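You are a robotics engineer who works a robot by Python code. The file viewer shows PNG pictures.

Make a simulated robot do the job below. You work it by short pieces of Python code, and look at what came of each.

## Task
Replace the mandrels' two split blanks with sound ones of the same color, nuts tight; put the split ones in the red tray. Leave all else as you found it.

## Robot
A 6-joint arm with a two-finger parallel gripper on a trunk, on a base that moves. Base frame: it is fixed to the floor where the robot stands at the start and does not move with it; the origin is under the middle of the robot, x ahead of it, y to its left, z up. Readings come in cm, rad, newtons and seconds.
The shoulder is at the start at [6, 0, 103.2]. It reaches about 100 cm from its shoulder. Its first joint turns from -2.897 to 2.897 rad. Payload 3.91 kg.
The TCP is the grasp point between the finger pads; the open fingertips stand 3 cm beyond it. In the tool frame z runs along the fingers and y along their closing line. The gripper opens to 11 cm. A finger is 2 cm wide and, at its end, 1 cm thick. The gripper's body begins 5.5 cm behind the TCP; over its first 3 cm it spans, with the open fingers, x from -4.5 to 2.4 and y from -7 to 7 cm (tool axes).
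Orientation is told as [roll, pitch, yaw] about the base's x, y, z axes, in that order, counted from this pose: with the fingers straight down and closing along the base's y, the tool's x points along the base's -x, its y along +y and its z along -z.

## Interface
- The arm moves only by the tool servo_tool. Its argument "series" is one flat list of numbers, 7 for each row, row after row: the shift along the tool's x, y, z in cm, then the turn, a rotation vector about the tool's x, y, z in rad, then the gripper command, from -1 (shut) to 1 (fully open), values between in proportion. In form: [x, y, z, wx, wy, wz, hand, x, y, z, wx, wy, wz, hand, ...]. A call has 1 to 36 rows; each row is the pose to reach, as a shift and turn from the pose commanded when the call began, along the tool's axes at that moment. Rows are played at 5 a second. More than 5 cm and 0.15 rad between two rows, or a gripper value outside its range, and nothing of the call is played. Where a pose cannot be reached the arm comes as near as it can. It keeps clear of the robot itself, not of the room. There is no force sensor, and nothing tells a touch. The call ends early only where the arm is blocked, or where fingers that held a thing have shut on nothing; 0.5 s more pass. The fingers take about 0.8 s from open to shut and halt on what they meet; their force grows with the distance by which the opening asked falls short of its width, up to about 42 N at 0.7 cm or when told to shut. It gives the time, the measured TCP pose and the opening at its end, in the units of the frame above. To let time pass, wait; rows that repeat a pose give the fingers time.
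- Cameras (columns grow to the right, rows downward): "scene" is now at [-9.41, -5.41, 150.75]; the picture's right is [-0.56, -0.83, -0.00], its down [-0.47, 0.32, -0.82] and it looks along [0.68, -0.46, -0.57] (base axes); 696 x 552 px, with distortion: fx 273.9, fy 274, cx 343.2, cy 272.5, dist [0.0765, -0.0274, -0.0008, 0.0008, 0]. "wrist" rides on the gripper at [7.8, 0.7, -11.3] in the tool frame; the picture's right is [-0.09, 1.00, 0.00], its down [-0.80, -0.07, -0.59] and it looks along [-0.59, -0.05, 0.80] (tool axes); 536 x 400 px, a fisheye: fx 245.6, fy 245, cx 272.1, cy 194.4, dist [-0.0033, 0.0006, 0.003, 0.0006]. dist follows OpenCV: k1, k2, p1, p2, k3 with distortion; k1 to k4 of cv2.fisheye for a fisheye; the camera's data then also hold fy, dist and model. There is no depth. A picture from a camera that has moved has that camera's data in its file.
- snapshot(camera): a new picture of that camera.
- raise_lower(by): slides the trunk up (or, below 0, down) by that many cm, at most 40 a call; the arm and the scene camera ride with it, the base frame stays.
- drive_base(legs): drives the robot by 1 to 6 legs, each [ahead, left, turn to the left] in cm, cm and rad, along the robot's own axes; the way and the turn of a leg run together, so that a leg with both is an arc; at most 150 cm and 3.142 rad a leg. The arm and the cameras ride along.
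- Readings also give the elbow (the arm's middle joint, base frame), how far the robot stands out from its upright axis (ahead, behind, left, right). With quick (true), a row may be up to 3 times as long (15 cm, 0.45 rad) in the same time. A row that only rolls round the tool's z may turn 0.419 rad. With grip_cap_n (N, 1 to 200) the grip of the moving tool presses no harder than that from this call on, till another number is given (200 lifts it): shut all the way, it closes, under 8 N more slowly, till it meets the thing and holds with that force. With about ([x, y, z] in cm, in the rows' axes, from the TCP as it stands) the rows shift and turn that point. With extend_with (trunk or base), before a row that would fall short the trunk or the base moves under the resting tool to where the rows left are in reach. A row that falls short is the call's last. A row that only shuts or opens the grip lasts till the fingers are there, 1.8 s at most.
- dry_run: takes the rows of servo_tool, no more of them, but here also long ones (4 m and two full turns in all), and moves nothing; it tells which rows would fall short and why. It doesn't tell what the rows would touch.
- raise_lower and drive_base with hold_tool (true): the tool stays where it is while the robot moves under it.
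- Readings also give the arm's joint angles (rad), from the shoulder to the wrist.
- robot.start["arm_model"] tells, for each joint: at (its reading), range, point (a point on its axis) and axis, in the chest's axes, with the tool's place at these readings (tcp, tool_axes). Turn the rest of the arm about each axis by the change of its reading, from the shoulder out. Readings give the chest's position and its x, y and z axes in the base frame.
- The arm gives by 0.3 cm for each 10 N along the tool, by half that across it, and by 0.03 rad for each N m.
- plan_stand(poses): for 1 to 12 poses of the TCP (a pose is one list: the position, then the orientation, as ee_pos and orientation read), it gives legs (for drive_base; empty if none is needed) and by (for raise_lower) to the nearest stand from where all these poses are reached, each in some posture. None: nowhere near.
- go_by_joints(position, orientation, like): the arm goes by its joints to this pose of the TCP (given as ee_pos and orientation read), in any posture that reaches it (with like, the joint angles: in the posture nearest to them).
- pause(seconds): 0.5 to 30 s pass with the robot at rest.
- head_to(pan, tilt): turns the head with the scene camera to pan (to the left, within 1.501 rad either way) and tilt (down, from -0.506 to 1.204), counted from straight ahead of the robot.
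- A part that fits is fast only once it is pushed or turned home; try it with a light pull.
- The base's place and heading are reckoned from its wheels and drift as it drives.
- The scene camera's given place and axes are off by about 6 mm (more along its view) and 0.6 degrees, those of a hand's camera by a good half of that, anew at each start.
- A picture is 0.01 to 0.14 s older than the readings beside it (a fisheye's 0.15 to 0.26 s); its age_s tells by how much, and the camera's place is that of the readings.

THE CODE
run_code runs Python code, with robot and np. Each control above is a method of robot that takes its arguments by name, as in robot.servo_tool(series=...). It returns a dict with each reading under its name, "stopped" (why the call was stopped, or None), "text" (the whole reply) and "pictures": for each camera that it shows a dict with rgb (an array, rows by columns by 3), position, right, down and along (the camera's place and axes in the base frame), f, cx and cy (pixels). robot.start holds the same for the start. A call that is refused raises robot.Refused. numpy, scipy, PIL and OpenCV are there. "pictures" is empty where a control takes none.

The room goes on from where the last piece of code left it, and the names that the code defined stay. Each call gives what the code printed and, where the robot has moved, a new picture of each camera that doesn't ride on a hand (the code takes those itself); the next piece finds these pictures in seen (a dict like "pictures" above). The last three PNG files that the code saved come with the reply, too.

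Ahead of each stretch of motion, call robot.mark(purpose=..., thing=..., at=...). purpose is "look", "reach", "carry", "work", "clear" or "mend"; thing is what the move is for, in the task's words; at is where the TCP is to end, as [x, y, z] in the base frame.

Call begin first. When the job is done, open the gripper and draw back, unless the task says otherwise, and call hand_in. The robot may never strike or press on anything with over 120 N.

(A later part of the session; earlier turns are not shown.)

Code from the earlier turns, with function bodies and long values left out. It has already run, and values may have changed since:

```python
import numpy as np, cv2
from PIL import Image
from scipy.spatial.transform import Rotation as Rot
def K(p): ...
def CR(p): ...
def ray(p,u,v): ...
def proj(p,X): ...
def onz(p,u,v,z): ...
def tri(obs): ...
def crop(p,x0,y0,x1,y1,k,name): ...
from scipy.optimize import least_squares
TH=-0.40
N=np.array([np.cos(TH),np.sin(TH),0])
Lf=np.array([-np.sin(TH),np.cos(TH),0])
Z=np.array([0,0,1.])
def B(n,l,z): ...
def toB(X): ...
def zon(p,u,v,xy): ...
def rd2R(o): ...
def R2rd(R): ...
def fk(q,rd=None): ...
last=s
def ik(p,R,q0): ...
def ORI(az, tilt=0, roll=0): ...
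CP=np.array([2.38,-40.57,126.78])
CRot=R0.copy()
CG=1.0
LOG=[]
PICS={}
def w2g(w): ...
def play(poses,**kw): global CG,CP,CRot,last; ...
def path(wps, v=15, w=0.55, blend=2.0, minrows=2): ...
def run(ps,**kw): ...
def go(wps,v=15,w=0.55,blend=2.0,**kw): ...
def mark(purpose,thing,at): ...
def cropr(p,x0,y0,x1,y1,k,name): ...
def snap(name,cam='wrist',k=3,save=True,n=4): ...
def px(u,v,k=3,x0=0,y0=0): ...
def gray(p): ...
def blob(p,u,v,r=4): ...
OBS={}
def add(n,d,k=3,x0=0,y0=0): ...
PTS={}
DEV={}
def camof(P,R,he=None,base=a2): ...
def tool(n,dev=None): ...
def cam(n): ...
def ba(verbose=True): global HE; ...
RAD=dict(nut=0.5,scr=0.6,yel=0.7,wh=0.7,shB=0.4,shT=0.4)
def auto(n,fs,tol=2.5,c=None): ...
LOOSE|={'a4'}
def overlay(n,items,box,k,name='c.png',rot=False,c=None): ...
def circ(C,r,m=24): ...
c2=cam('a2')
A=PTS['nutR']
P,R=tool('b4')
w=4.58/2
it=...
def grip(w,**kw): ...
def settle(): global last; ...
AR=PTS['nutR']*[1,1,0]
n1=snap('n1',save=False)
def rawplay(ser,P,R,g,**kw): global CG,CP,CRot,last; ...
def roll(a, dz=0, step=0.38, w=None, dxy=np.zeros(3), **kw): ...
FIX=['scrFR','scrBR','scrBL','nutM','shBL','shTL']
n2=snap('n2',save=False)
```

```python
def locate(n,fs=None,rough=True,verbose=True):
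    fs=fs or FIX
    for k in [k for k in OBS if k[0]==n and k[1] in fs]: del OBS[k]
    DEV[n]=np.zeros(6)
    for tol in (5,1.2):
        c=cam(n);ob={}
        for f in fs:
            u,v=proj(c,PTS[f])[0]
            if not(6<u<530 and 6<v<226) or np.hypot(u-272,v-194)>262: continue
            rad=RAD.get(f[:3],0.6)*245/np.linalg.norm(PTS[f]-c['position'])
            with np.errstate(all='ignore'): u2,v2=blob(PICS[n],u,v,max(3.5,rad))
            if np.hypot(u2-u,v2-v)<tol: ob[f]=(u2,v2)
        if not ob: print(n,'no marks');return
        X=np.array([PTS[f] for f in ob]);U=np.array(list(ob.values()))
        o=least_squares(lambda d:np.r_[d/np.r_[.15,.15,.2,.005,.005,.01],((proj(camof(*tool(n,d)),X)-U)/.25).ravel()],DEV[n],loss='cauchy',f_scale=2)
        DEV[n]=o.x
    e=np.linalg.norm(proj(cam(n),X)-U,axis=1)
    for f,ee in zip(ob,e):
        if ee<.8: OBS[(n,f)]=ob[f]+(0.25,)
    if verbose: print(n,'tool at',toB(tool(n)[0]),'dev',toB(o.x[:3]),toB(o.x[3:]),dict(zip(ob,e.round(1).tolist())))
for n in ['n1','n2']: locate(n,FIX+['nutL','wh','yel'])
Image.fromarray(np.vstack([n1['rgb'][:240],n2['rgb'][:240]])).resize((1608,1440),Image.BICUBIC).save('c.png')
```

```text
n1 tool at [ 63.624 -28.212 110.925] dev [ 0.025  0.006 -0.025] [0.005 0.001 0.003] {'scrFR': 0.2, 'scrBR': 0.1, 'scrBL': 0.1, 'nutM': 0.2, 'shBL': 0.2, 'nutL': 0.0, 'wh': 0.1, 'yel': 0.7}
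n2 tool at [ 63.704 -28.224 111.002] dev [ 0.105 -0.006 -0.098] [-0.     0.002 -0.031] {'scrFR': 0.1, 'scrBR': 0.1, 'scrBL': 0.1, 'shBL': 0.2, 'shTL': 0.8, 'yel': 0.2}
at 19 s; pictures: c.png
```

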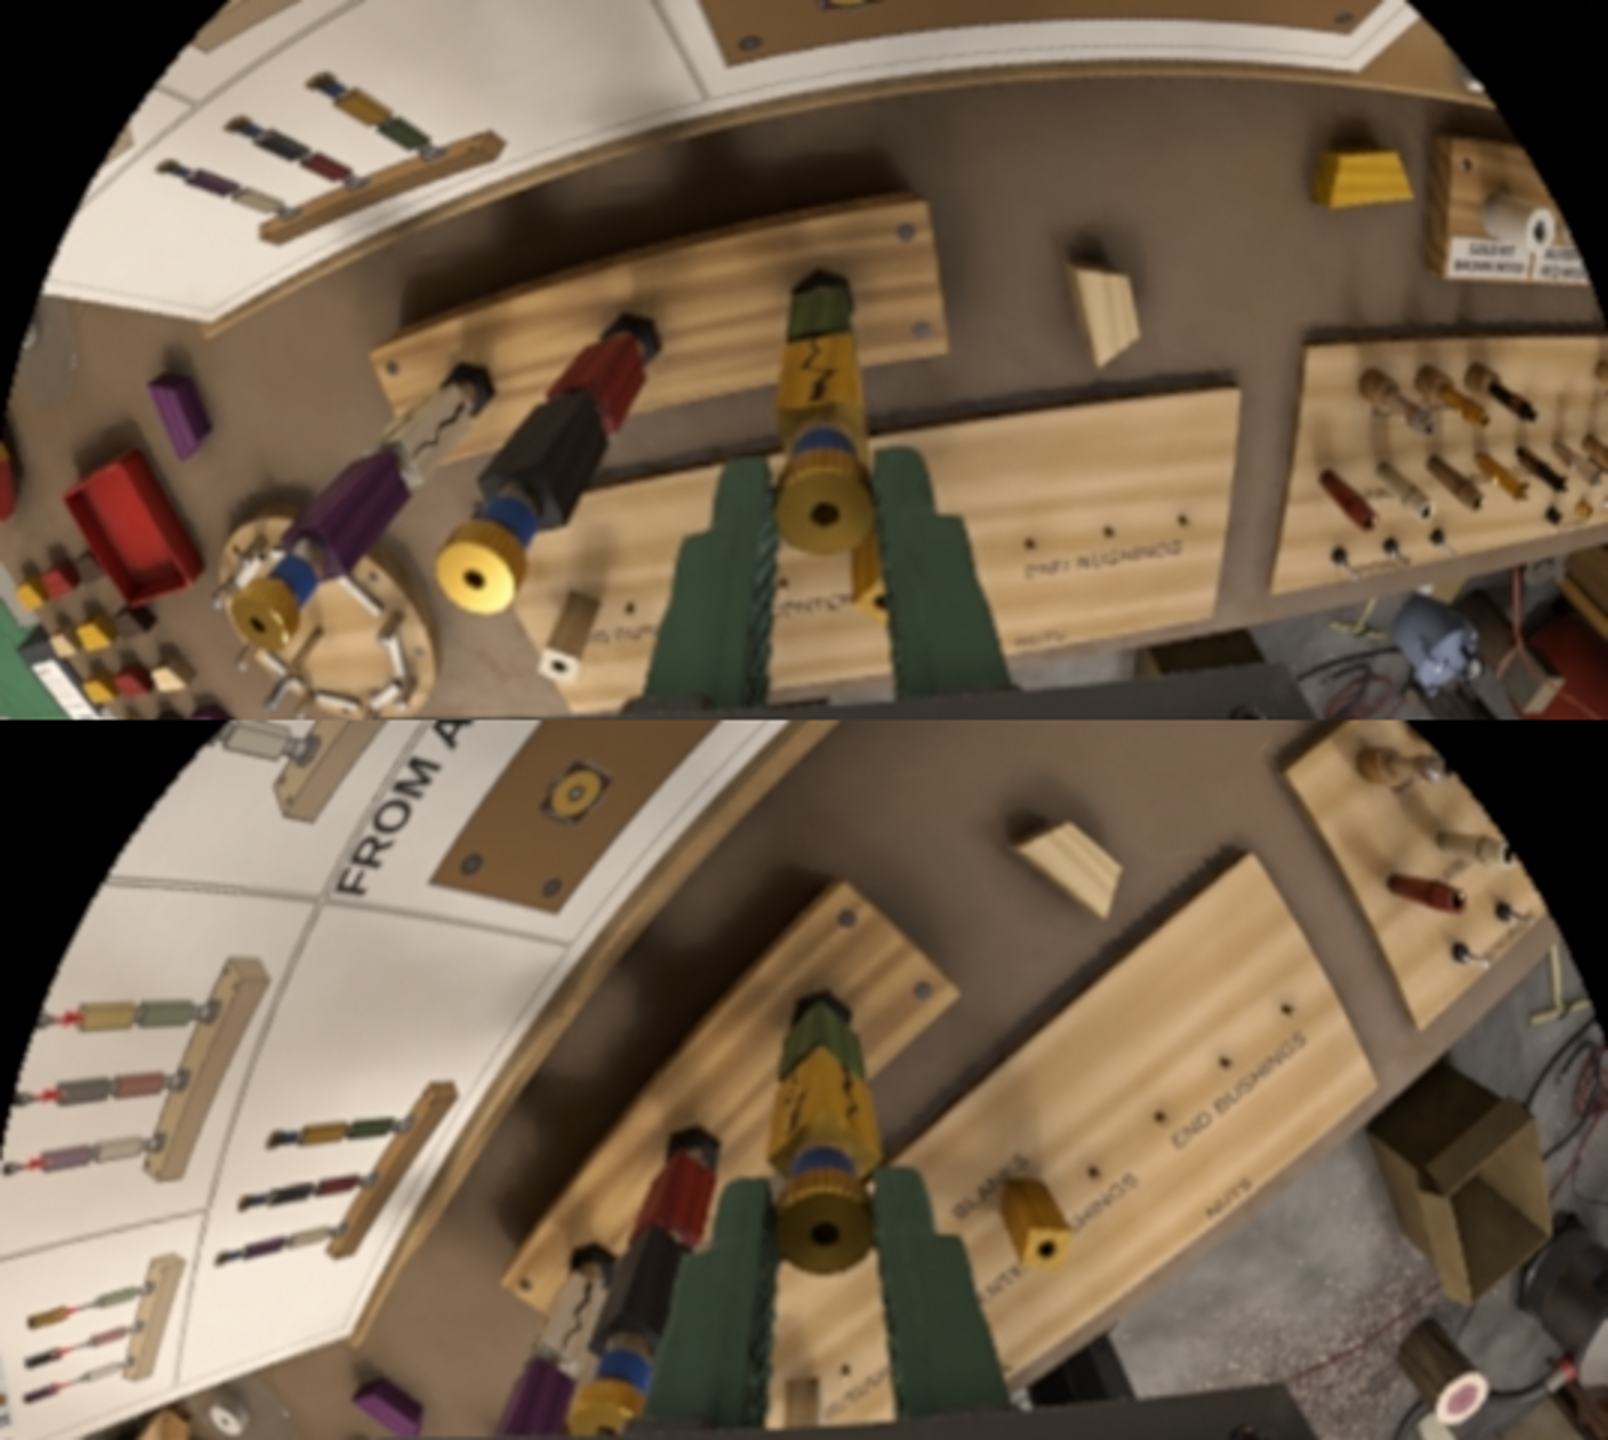

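```python
def prof(a,step=0.39):
    n=int(np.ceil(abs(a)/step))+2;v=np.ones(n);v[0]=v[-1]=.3;v[1]=v[-2]=.7;return np.cumsum(v)/v.sum()
def stroke(back,zg,fwd,zend,wopen=3.0,**kw):
    # open, wind back to height zg, shut, turn to height zend
    ser=[0,0,0,0,0,0,w2g(wopen)];z0=CP[2]
    for x in prof(back): ser+=[0,0,-(zg-z0)*x,0,0,-back*x,w2g(wopen)]
    ser+=[0,0,-(zg-z0),0,0,-back,-1]
    for x in prof(fwd): ser+=[0,0,-(zg-z0)-(zend-zg)*x,0,0,-back-fwd*x,-1]
    return rawplay(ser,CP+(zend-z0)*Z,CRot@Rot.from_rotvec([0,0,-back-fwd]).as_matrix(),-1,**kw)
mark('work','nut of the right mandrel',AR+111.45*Z)
stroke(-5.7,111.06,5.7,111.45)
n3=snap('n3',save=False);locate('n3',FIX+['yel']);print(blob(n3,274.5,171,7))
crop(n3,205,100,345,230,6,'c.png')
```

```text
t 27.7 cmdB [ 63.599 -28.217 111.45 ] errB [-0.01   0.101 -0.19 ] rot [0.    0.005 0.006] w 2.02 q [ 0.782  0.845  0.     0.688 -0.003  1.613 -2.836] chest 103.24
n3 tool at [ 63.623 -28.217 111.242] dev [ 0.024  0.001 -0.208] [ 0.001  0.007 -0.001] {'scrFR': 0.2, 'scrBR': 0.1, 'scrBL': 0.4, 'shBL': 0.1, 'shTL': 0.9, 'yel': 0.2}
(np.float64(274.4007441157528), np.float64(169.9638969342684))
at 28 s; pictures: scene, c.png
```

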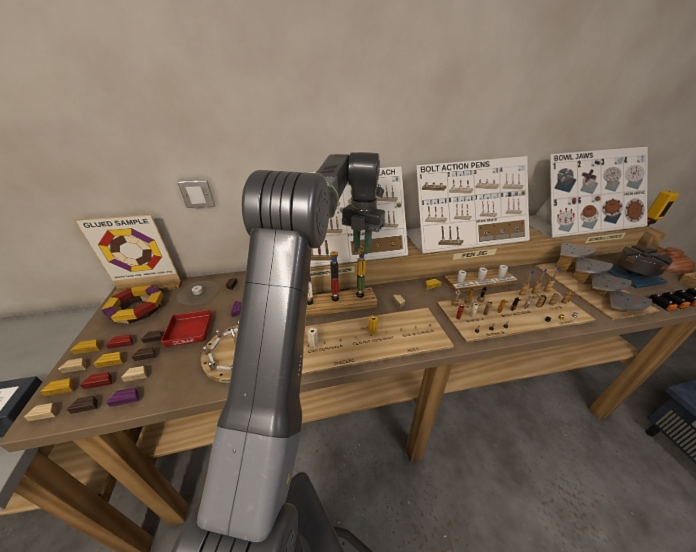

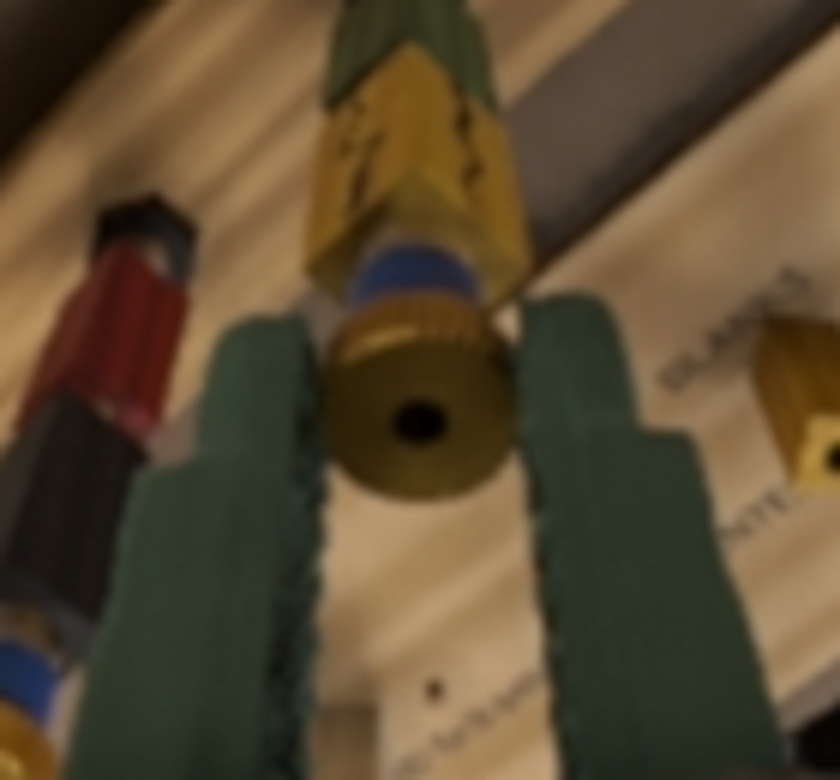

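```python
mark('work','nut of the right mandrel',AR+111.55*Z)
stroke(-5.7,111.14,5.7,111.55)
n4=snap('n4',save=False);locate('n4',FIX+['yel']);print(blob(n4,274.5,171,7))
crop(n4,205,100,345,230,6,'c.png')
```

```text
t 36.6 cmdB [ 63.599 -28.217 111.55 ] errB [ 0.075  0.028 -0.36 ] rot [-0.003  0.001  0.002] w 2.02 q [ 0.782  0.841  0.     0.691 -0.005  1.607 -2.834] chest 103.09
n4 tool at [ 63.719 -28.253 111.232] dev [ 0.12  -0.036 -0.318] [-0.001  0.004 -0.017] {'scrFR': 0.2, 'scrBR': 0.1, 'scrBL': 0.2, 'shBL': 0.2, 'shTL': 0.7, 'yel': 0.1}
(np.float64(274.49104992116895), np.float64(171.78301999041688))
at 37 s; pictures: scene, c.png
```

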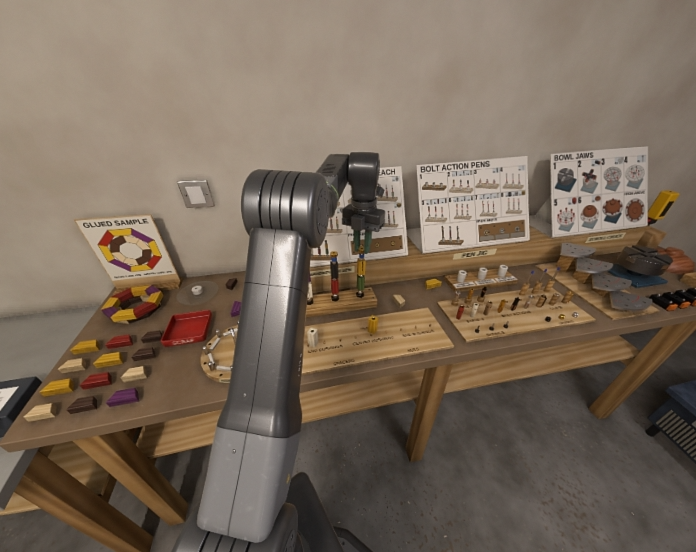

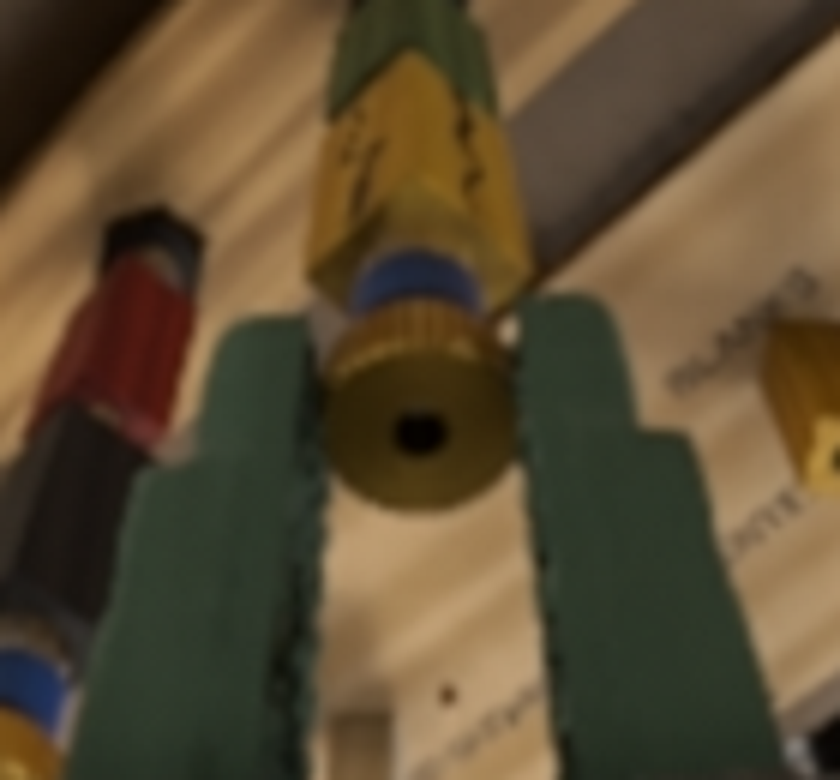

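```python
def nutz(n,A): return toB(zon(cam(n),*blob(PICS[n],274.5,171,7),A))
print([nutz(n,AR) for n in ['n1','n2','n3','n4']])
mark('work','nut of the right mandrel',AR+111.7*Z)
stroke(-5.7,111.27,5.7,111.7)
n5=snap('n5',save=False);locate('n5',FIX+['yel']);print(blob(n5,274.5,171,7),nutz('n5',AR))
crop(n5,205,100,345,230,6,'c.png')
```

```text
[array([ 63.597, -28.228, 109.017]), array([ 63.631, -28.185, 108.997]), array([ 63.589, -28.228, 109.243]), array([ 63.616, -28.2  , 109.288])]
t 45.3 cmdB [ 63.599 -28.217 111.7  ] errB [-0.149  0.096 -0.33 ] rot [0.004 0.007 0.004] w 2.0 q [ 0.784  0.846  0.     0.679 -0.002  1.621 -2.834] chest 103.23
n5 tool at [ 63.612 -28.179 111.443] dev [ 0.013  0.038 -0.257] [ 0.003  0.007 -0.014] {'scrFR': 0.2, 'scrBR': 0.1, 'scrBL': 0.2, 'shBL': 0.2, 'shTL': 0.8, 'yel': 0.1}
(np.float64(274.4662818552709), np.float64(169.3778364325349)) [ 63.6   -28.216 109.434]
at 45 s; pictures: scene, c.png
```

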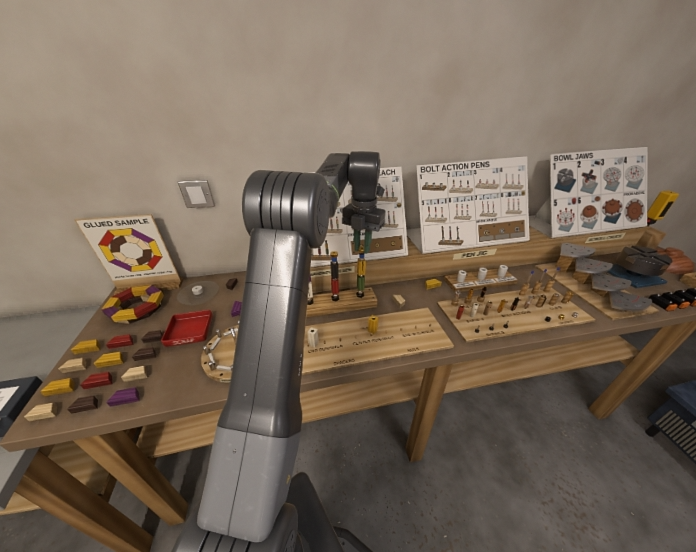

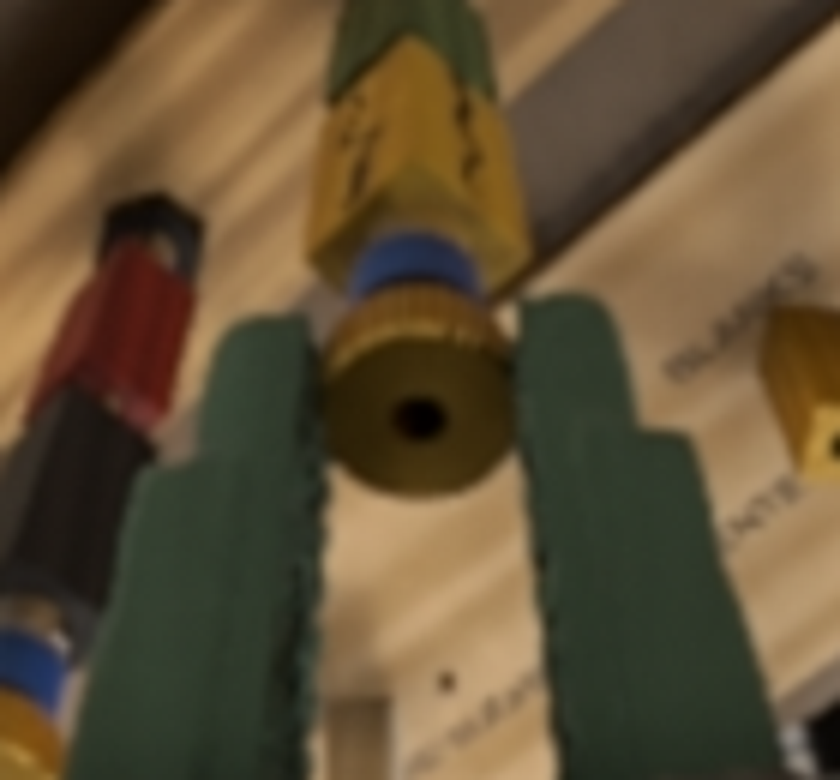

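```python
mark('work','nut of the right mandrel',AR+111.8*Z)
stroke(-5.7,111.37,5.7,111.8)
n6=snap('n6',save=False);locate('n6',FIX+['yel']);print(blob(n6,274.5,171,7),nutz('n6',AR))
crop(n6,205,100,345,230,6,'c.png')
```

```text
t 54.1 cmdB [ 63.599 -28.217 111.8  ] errB [-0.08  -0.016  0.02 ] rot [ 0.002 -0.001  0.002] w 2.0 q [ 0.784  0.841  0.     0.677  0.002  1.618 -2.838] chest 103.23
n6 tool at [ 63.653 -28.213 111.735] dev [ 0.054  0.004 -0.065] [ 0.002  0.002 -0.067] {'scrFR': 0.1, 'scrBR': 0.1, 'scrBL': 0.1, 'shBL': 0.1, 'yel': 0.1}
(np.float64(274.31144031908764), np.float64(170.51851894665538)) [ 63.617 -28.201 109.767]
at 54 s; pictures: scene, c.png
```

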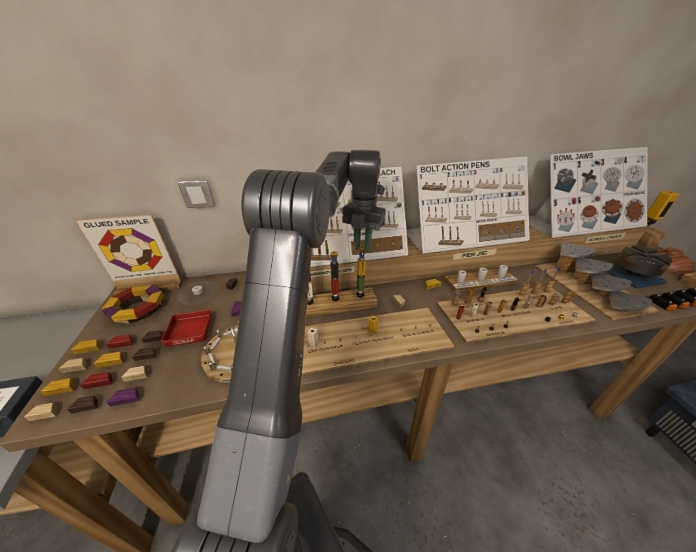

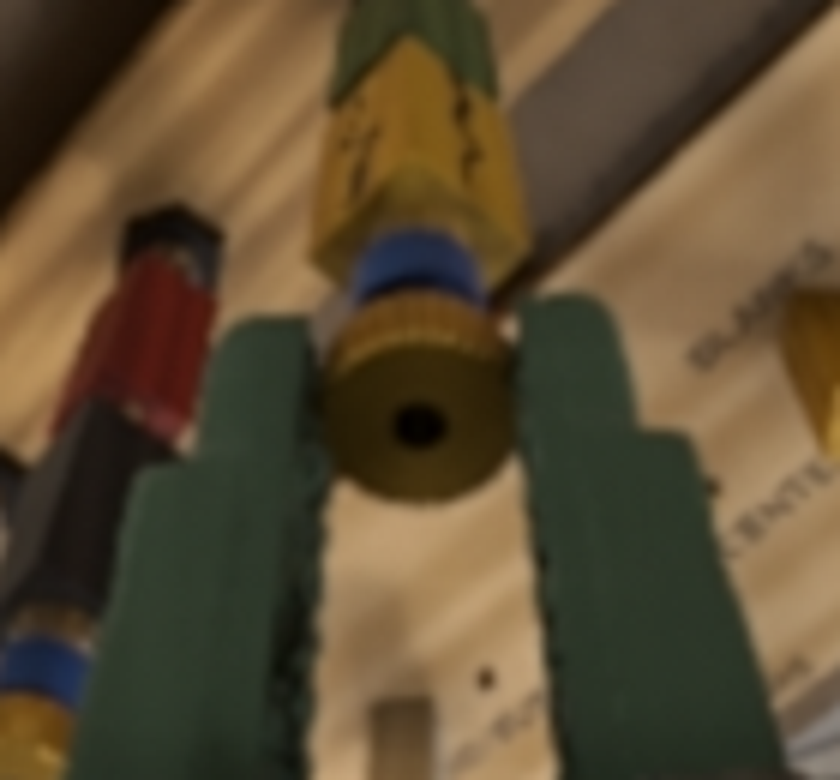

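```python
LOOSE|={'n2','n3','n4','n5','n6'}
OBS.pop(('a2','shTL'),None)
ba(False)
def ortho(n,n0,n1,l0,l1,z,res=.05,color=False):
    ns=np.arange(n1,n0,-res);ls=np.arange(l1,l0,-res);LL,NN=np.meshgrid(ls,ns)
    X=NN[...,None]*N+LL[...,None]*Lf+z*Z;uv=proj(cam(n),X.reshape(-1,3)).reshape(*NN.shape,2).astype(np.float32)
    return cv2.remap(PICS[n]['rgb'] if color else gray(PICS[n]),uv[...,0],uv[...,1],cv2.INTER_CUBIC)
def hp(a): a=cv2.GaussianBlur(a,(0,0),2)-cv2.GaussianBlur(a,(0,0),10);return (a-a.mean())/a.std()
for (i,j,box) in [('a1','n3',(43.5,46.8,-46,-36)),('a2','n3',(43.5,46.8,-46,-37)),('a1','n1',(43.5,46.8,-46,-36)),('a1','a3',(43.5,46.8,-27,-13)),('a3','b4',(51.3,54,-32,-24))]:
    zs=np.arange(87.8,89.6,.05);sc=[(hp(ortho(i,*box,z))*hp(ortho(j,*box,z))).mean() for z in zs];print(i,j,zs[np.argmax(sc)],max(sc))
Image.fromarray(np.vstack([ortho(n,38,56,-50,-4,88.6,.033,True) for n in ['a1','a3','n3']])).save('c.png')
for f in ['nutR','nutM','nutL','yel','wh']: print(f,toB(PTS[f]))
```

```text
HE [  7.976   0.588 -11.277  -0.486  -0.533   1.597] sd [0.097 0.07  0.314 0.002 0.003 0.004] rms 0.5175218143148348
a1 n3 89.09999999999992 0.9621686
a2 n3 89.14999999999992 0.32735717
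a1 n1 89.14999999999992 0.91568404
a1 a3 89.14999999999992 0.9663619
a3 b4 89.5499999999999 0.7023273
nutR [ 63.577 -28.222 109.084]
nutM [ 63.543 -19.679 109.085]
nutL [ 63.5   -11.129 109.072]
yel [ 49.254 -28.405  94.23 ]
wh [ 48.102 -10.566  94.261]
at 54 s; pictures: c.png
```

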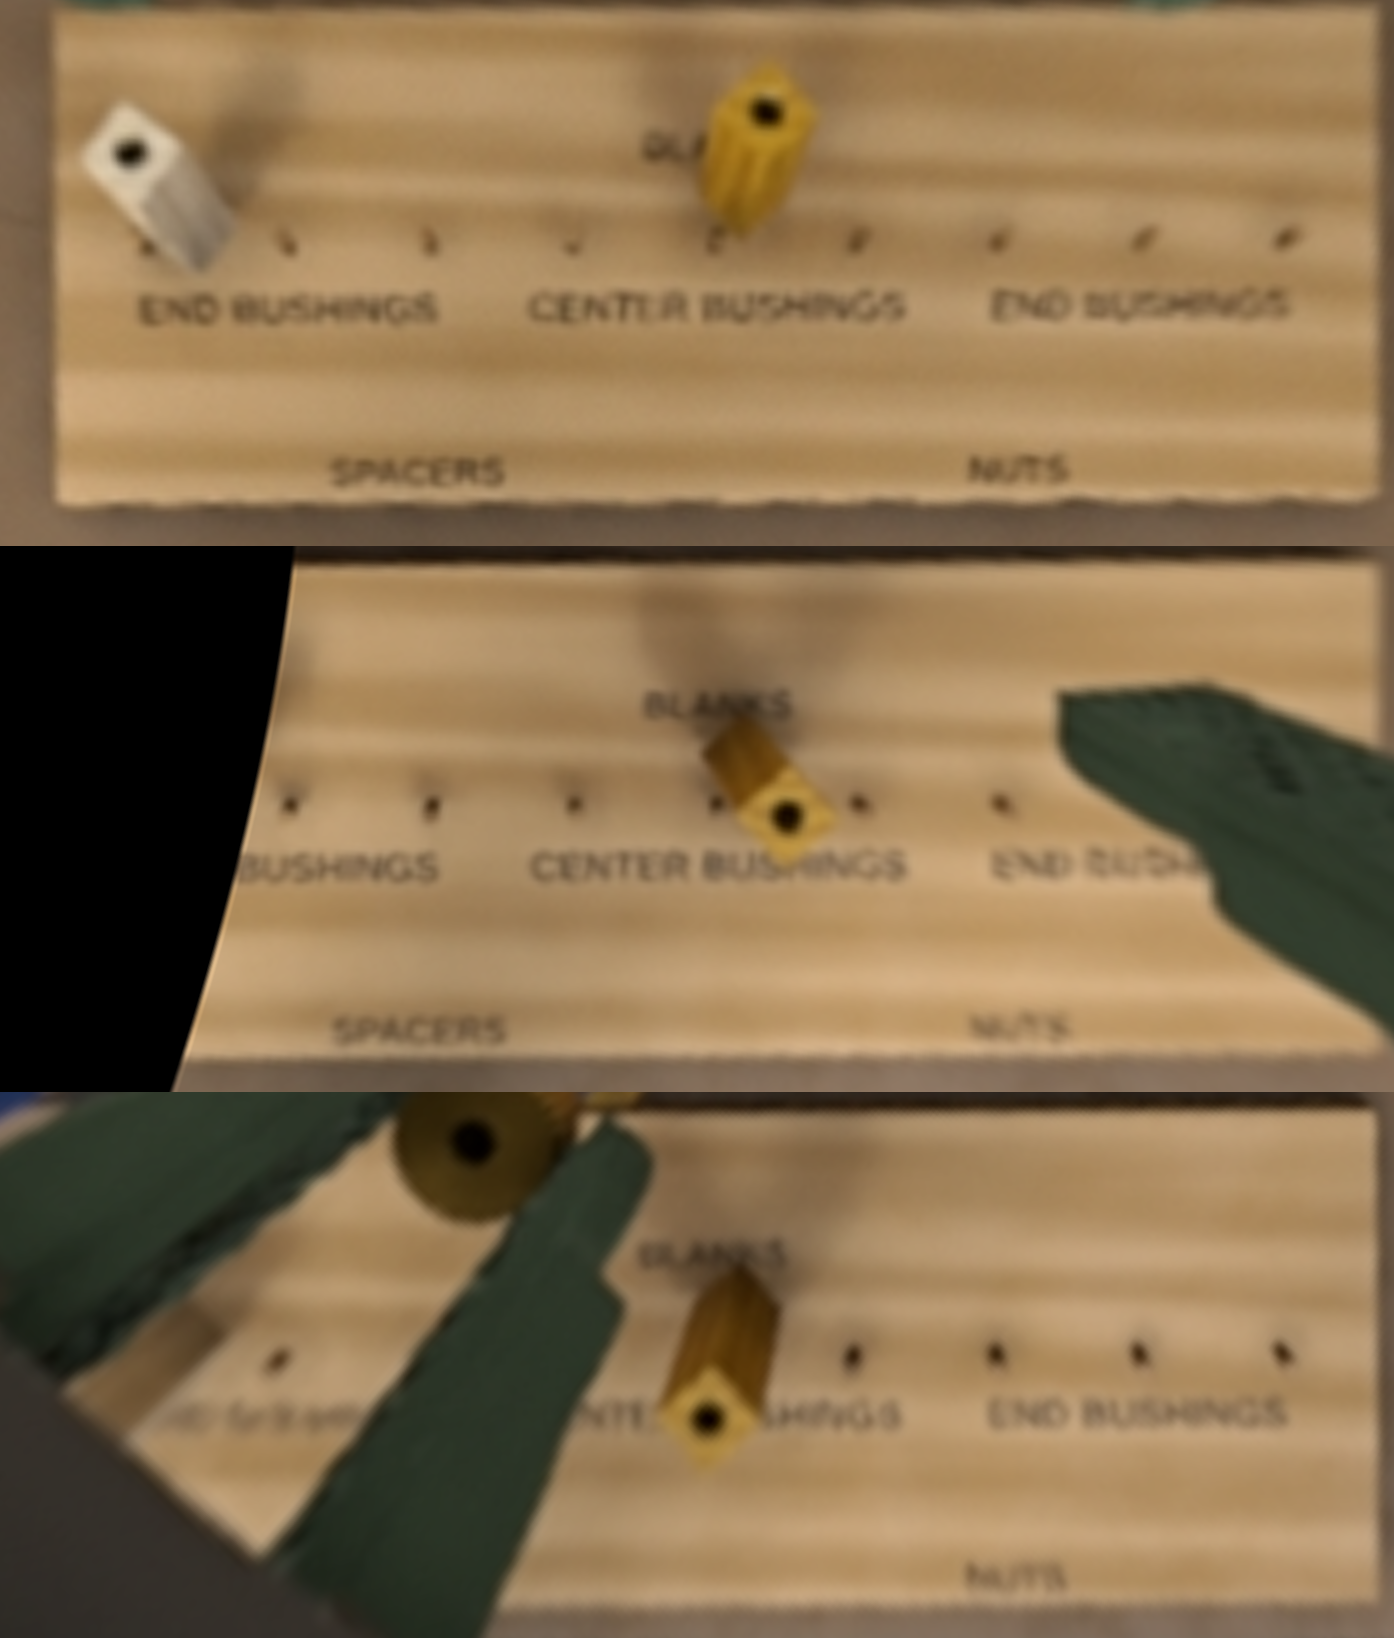

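```python
AR=PTS['nutR']*[1,1,0];AL=PTS['nutL']*[1,1,0]
PN=B(43.2,-40.5,0)
mark('carry','nut of the right mandrel',PN+92.2*Z)
go([(AR+113.8*Z,None,None,6),(B(57,-33,112),ORI(TH,0,2.3),None),(PN+B(1,.5,99),ORI(TH,0,2.0),None),(PN+94*Z,ORI(TH,0,1.95),None,10)],v=18)
n7=snap('n7');print(blob(n7,274.5,171,7))
```

```text
t 57.8 cmdB [ 43.2 -40.5  94. ] errB [-0.121  0.162  0.04 ] rot [-0.002  0.005 -0.001] w 2.0 q [ 1.133  0.803  0.     1.279 -0.003  1.059 -2.683] chest 103.25
(np.float64(274.40731505755105), np.float64(170.50525150522768))
at 58 s; pictures: scene, n7.png
```

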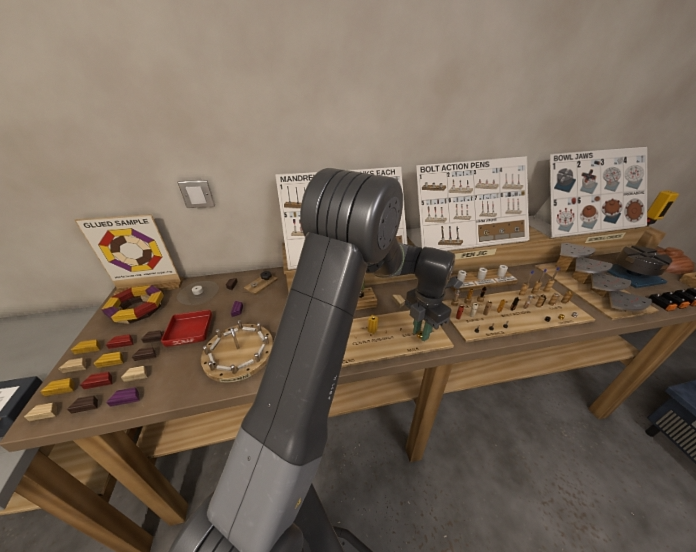

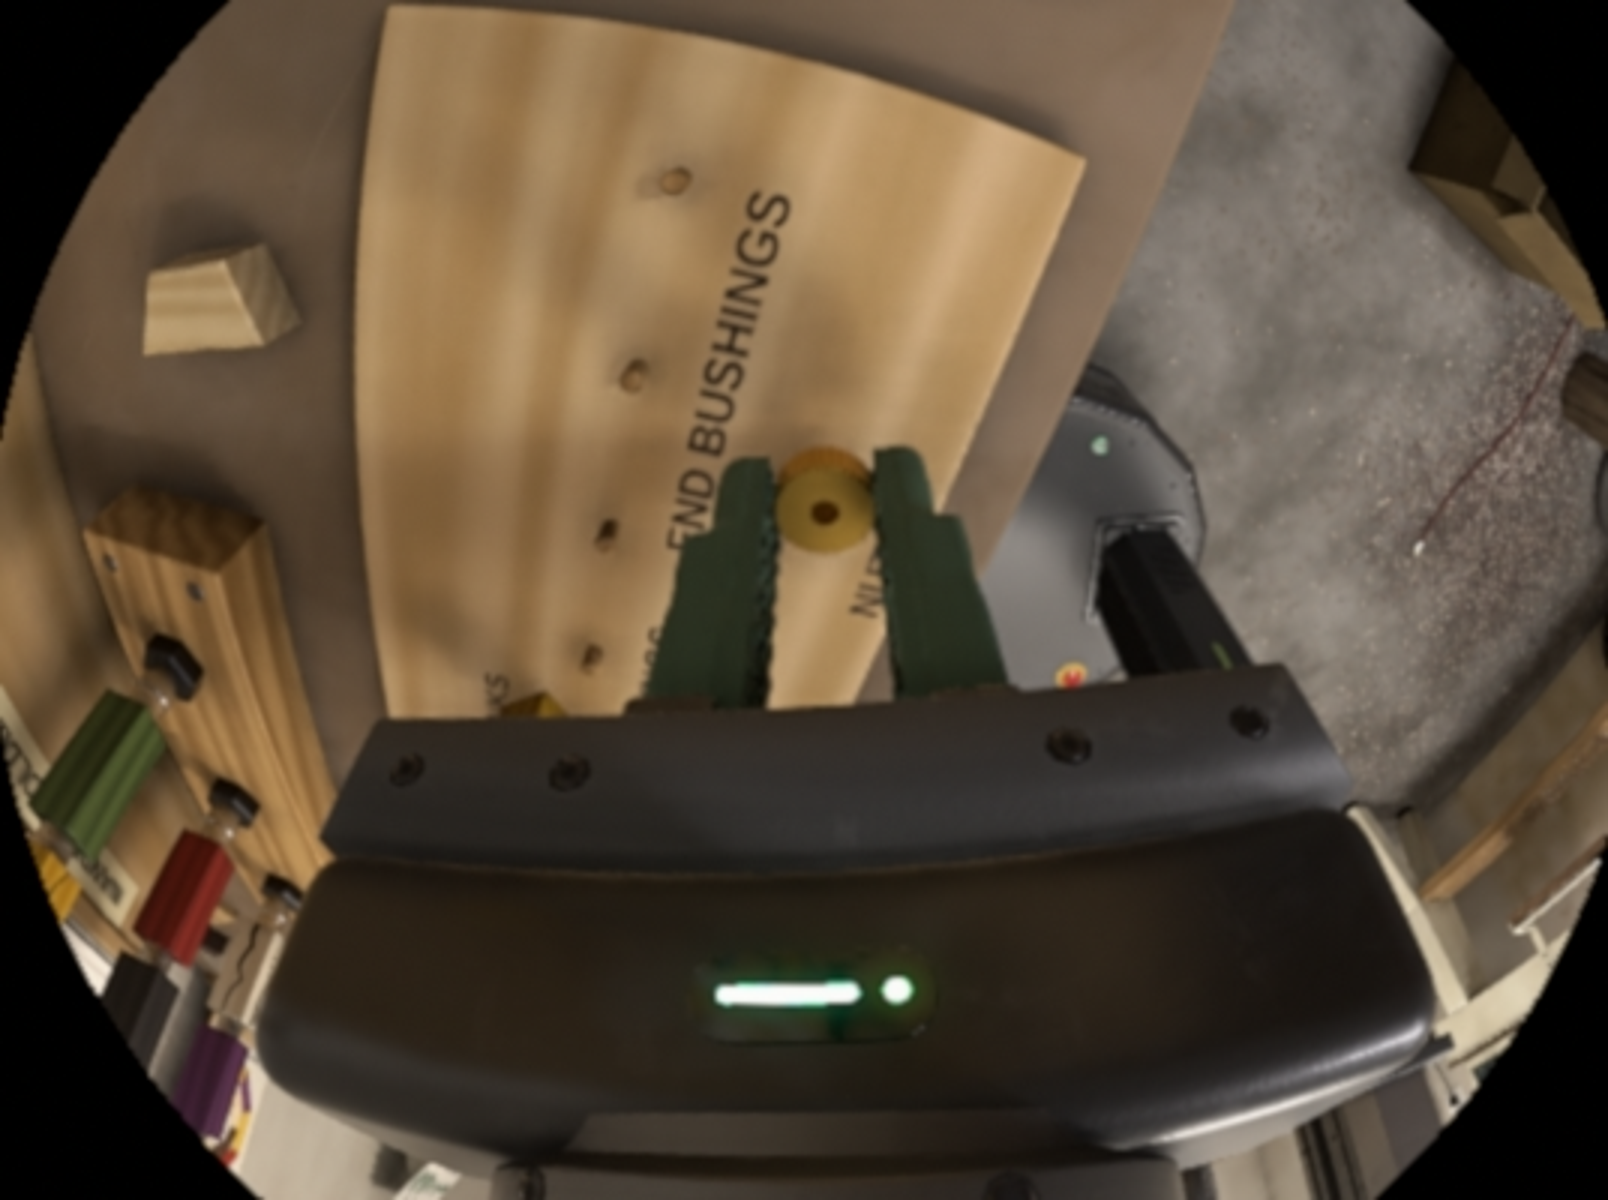

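```python
for (i,j,box) in [('a1','n7',(44.8,46.8,-46.5,-38)),('n3','n7',(44.8,46.8,-46.5,-38)),('n1','n7',(44.8,46.8,-46.5,-38))]:
    zs=np.arange(87.8,89.9,.05);sc=[(hp(ortho(i,*box,z))*hp(ortho(j,*box,z))).mean() for z in zs];print(i,j,zs[np.argmax(sc)],max(sc))
go([(PN+92.2*Z,None,None)],v=3)
n8=snap('n8');print(blob(n8,274.5,171,7))
```

```text
a1 n7 88.49999999999996 0.44442245
n3 n7 89.3999999999999 0.6629483
n1 n7 89.3999999999999 0.59781504
t 59.0 cmdB [ 43.2 -40.5  92.2] errB [-0.1    0.138  0.28 ] rot [-0.002  0.002 -0.001] w 2.0 q [ 1.133  0.826  0.     1.292 -0.002  1.025 -2.683] chest 103.27
(np.float64(274.446436677759), np.float64(170.47453013660206))
at 59 s; pictures: scene, n8.png
```

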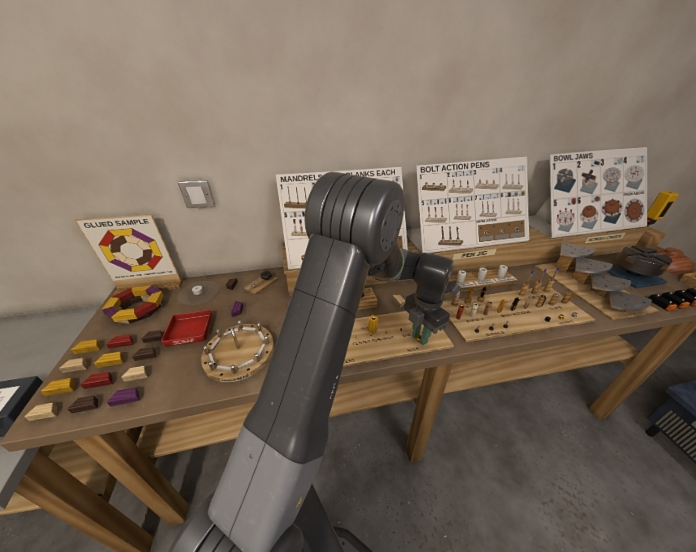

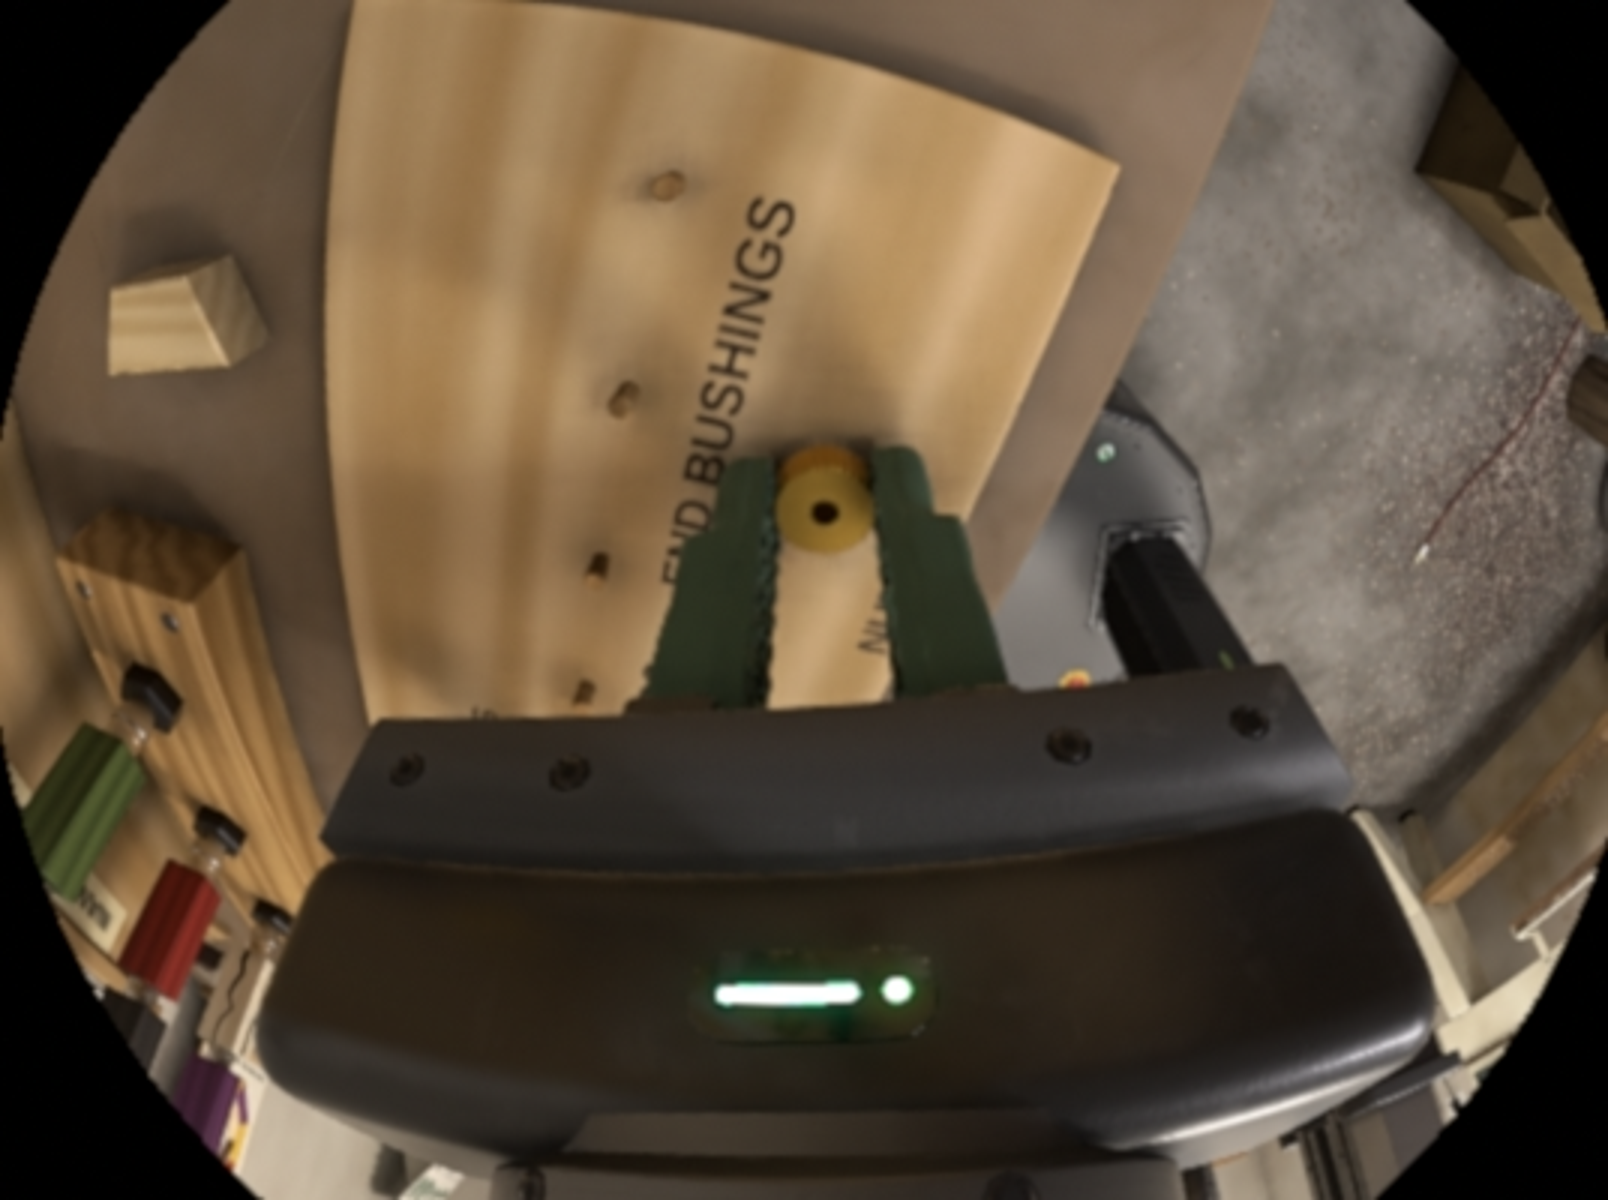

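```python
for P,R,rd in LOG[-12:]:
    pf,Rf=fk(rd['joint angles'],dict(rd,**{'chest position':[0,-.09,103.22],'chest axes':np.eye(3).tolist()}));print(toB(P),toB(pf-P),toB(np.array(rd['ee_pos'])-P),rd['chest axes'][2])
mark('clear','nut of the right mandrel',CP)
grip(3.2)
n9=snap('n9',save=False);print(blob(n9,274.5,171,7))
crop(n9,205,100,345,230,6,'c.png')
```

```text
[ 55.  -26.5 114. ] [-0.182  0.159  0.213] [-0.191  0.045 -0.02 ] [0.0005, -0.0013, 1.0]
[ 61.3 -27.7 114.2] [-0.214  0.233  0.2  ] [-0.041  0.086 -0.06 ] [0.0009, -0.0016, 1.0]
[ 62.8 -28.1 113.6] [-0.128  0.233  0.314] [0.056 0.021 0.   ] [0.0011, -0.0017, 1.0]
[ 63.599 -28.217 110.95 ] [-0.154  0.194  0.204] [-0.057 -0.071 -0.07 ] [0.0012, -0.0018, 1.0]
[ 63.599 -28.217 110.95 ] [-0.138  0.232  0.191] [-0.051  0.018  0.06 ] [0.0013, -0.0015, 1.0]
[ 63.599 -28.217 111.1  ] [-0.224  0.18   0.158] [-0.064  0.023 -0.16 ] [0.0011, -0.0021, 1.0]
[ 63.599 -28.217 111.45 ] [-0.242  0.306 -0.026] [-0.01   0.101 -0.19 ] [0.0011, -0.0022, 1.0]
[ 63.599 -28.217 111.55 ] [-0.242  0.261  0.038] [ 0.075  0.028 -0.36 ] [0.0016, -0.0027, 1.0]
[ 63.599 -28.217 111.7  ] [-0.239  0.187 -0.022] [-0.149  0.096 -0.33 ] [0.0009, -0.0017, 1.0]
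[ 63.599 -28.217 111.8  ] [-0.146  0.238  0.25 ] [-0.08  -0.016  0.02 ] [0.001, -0.0017, 1.0]
[ 43.2 -40.5  94. ] [-0.083  0.224  0.286] [-0.121  0.162  0.04 ] [0.0003, -0.002, 1.0]
[ 43.2 -40.5  92.2] [-0.138  0.296  0.411] [-0.1    0.138  0.28 ] [0.0002, -0.0014, 1.0]
t 59.8 cmdB [ 43.2 -40.5  92.2] errB [-0.153  0.083  0.1  ] rot [-0.001  0.003 -0.001] w 3.2 q [ 1.134  0.829  0.     1.292  0.     1.021 -2.684] chest 103.25
(np.float64(273.5091418662379), np.float64(174.5380366450073))
at 60 s; pictures: scene, c.png
```

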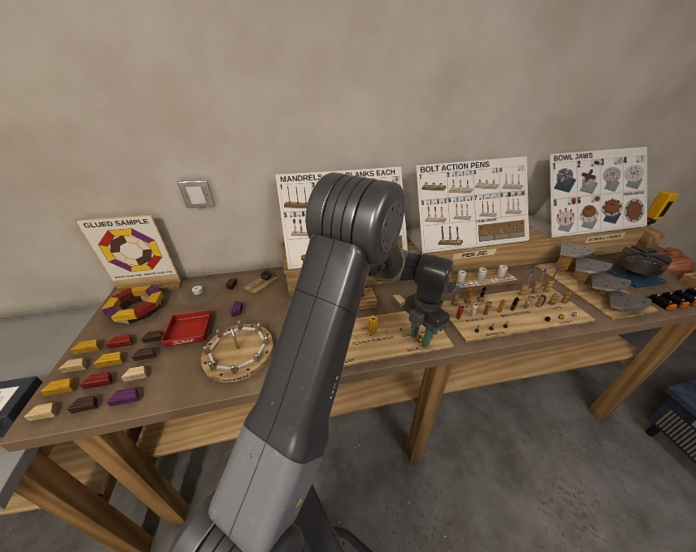

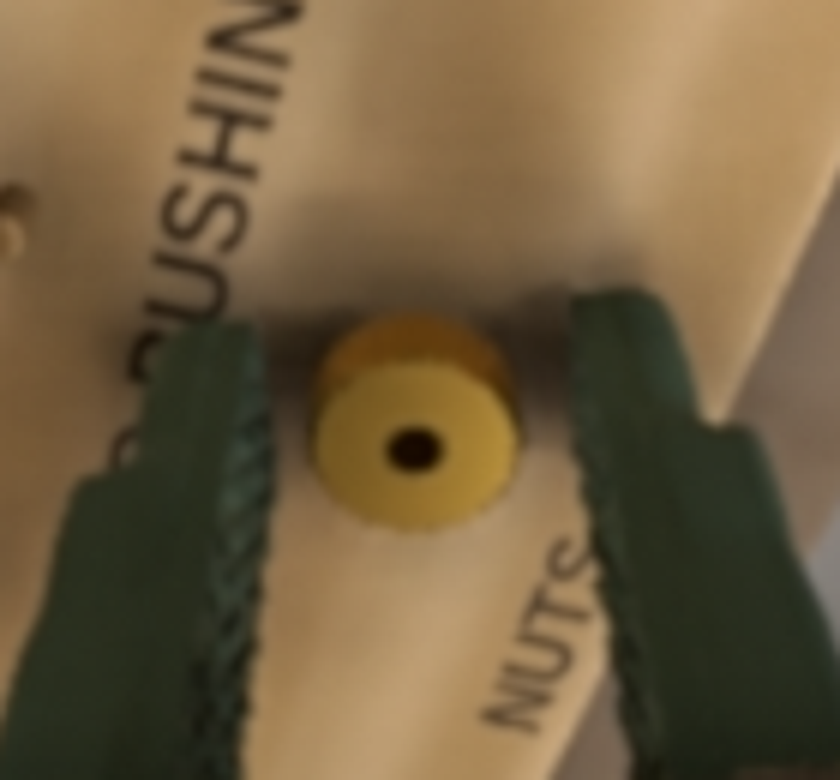

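```python
ZB=89.25
H=np.pi/2
mark('reach','spacer of the right mandrel',AR+109.7*Z)
go([(PN+99*Z,None,None,12),(B(53,-35,111),ORI(TH,0,1.7),None),(AR+B(-1.5,-1,113.3),ORI(TH,0,H),None),(AR+112.5*Z,ORI(TH,0,H),None,4)],v=18)
settle();s1=snap('s1',save=False);locate('s1',FIX+['yel'])
crop(s1,225,100,325,200,10,'c.png')
```

```text
t 63.9 cmdB [ 63.577 -28.222 112.5  ] errB [-0.08   0.143  0.23 ] rot [-0.003  0.001  0.004] w 3.2 q [ 0.782  0.838  0.     0.66  -0.003  1.641 -1.957] chest 103.18
s1 tool at [ 63.552 -28.18  112.669] dev [-0.025  0.042  0.169] [-0.003 -0.001  0.003] {'scrFR': 0.0, 'scrBR': 0.1, 'shBL': 0.0, 'shTL': 0.1, 'yel': 0.0}
at 64 s; pictures: scene, c.png
```

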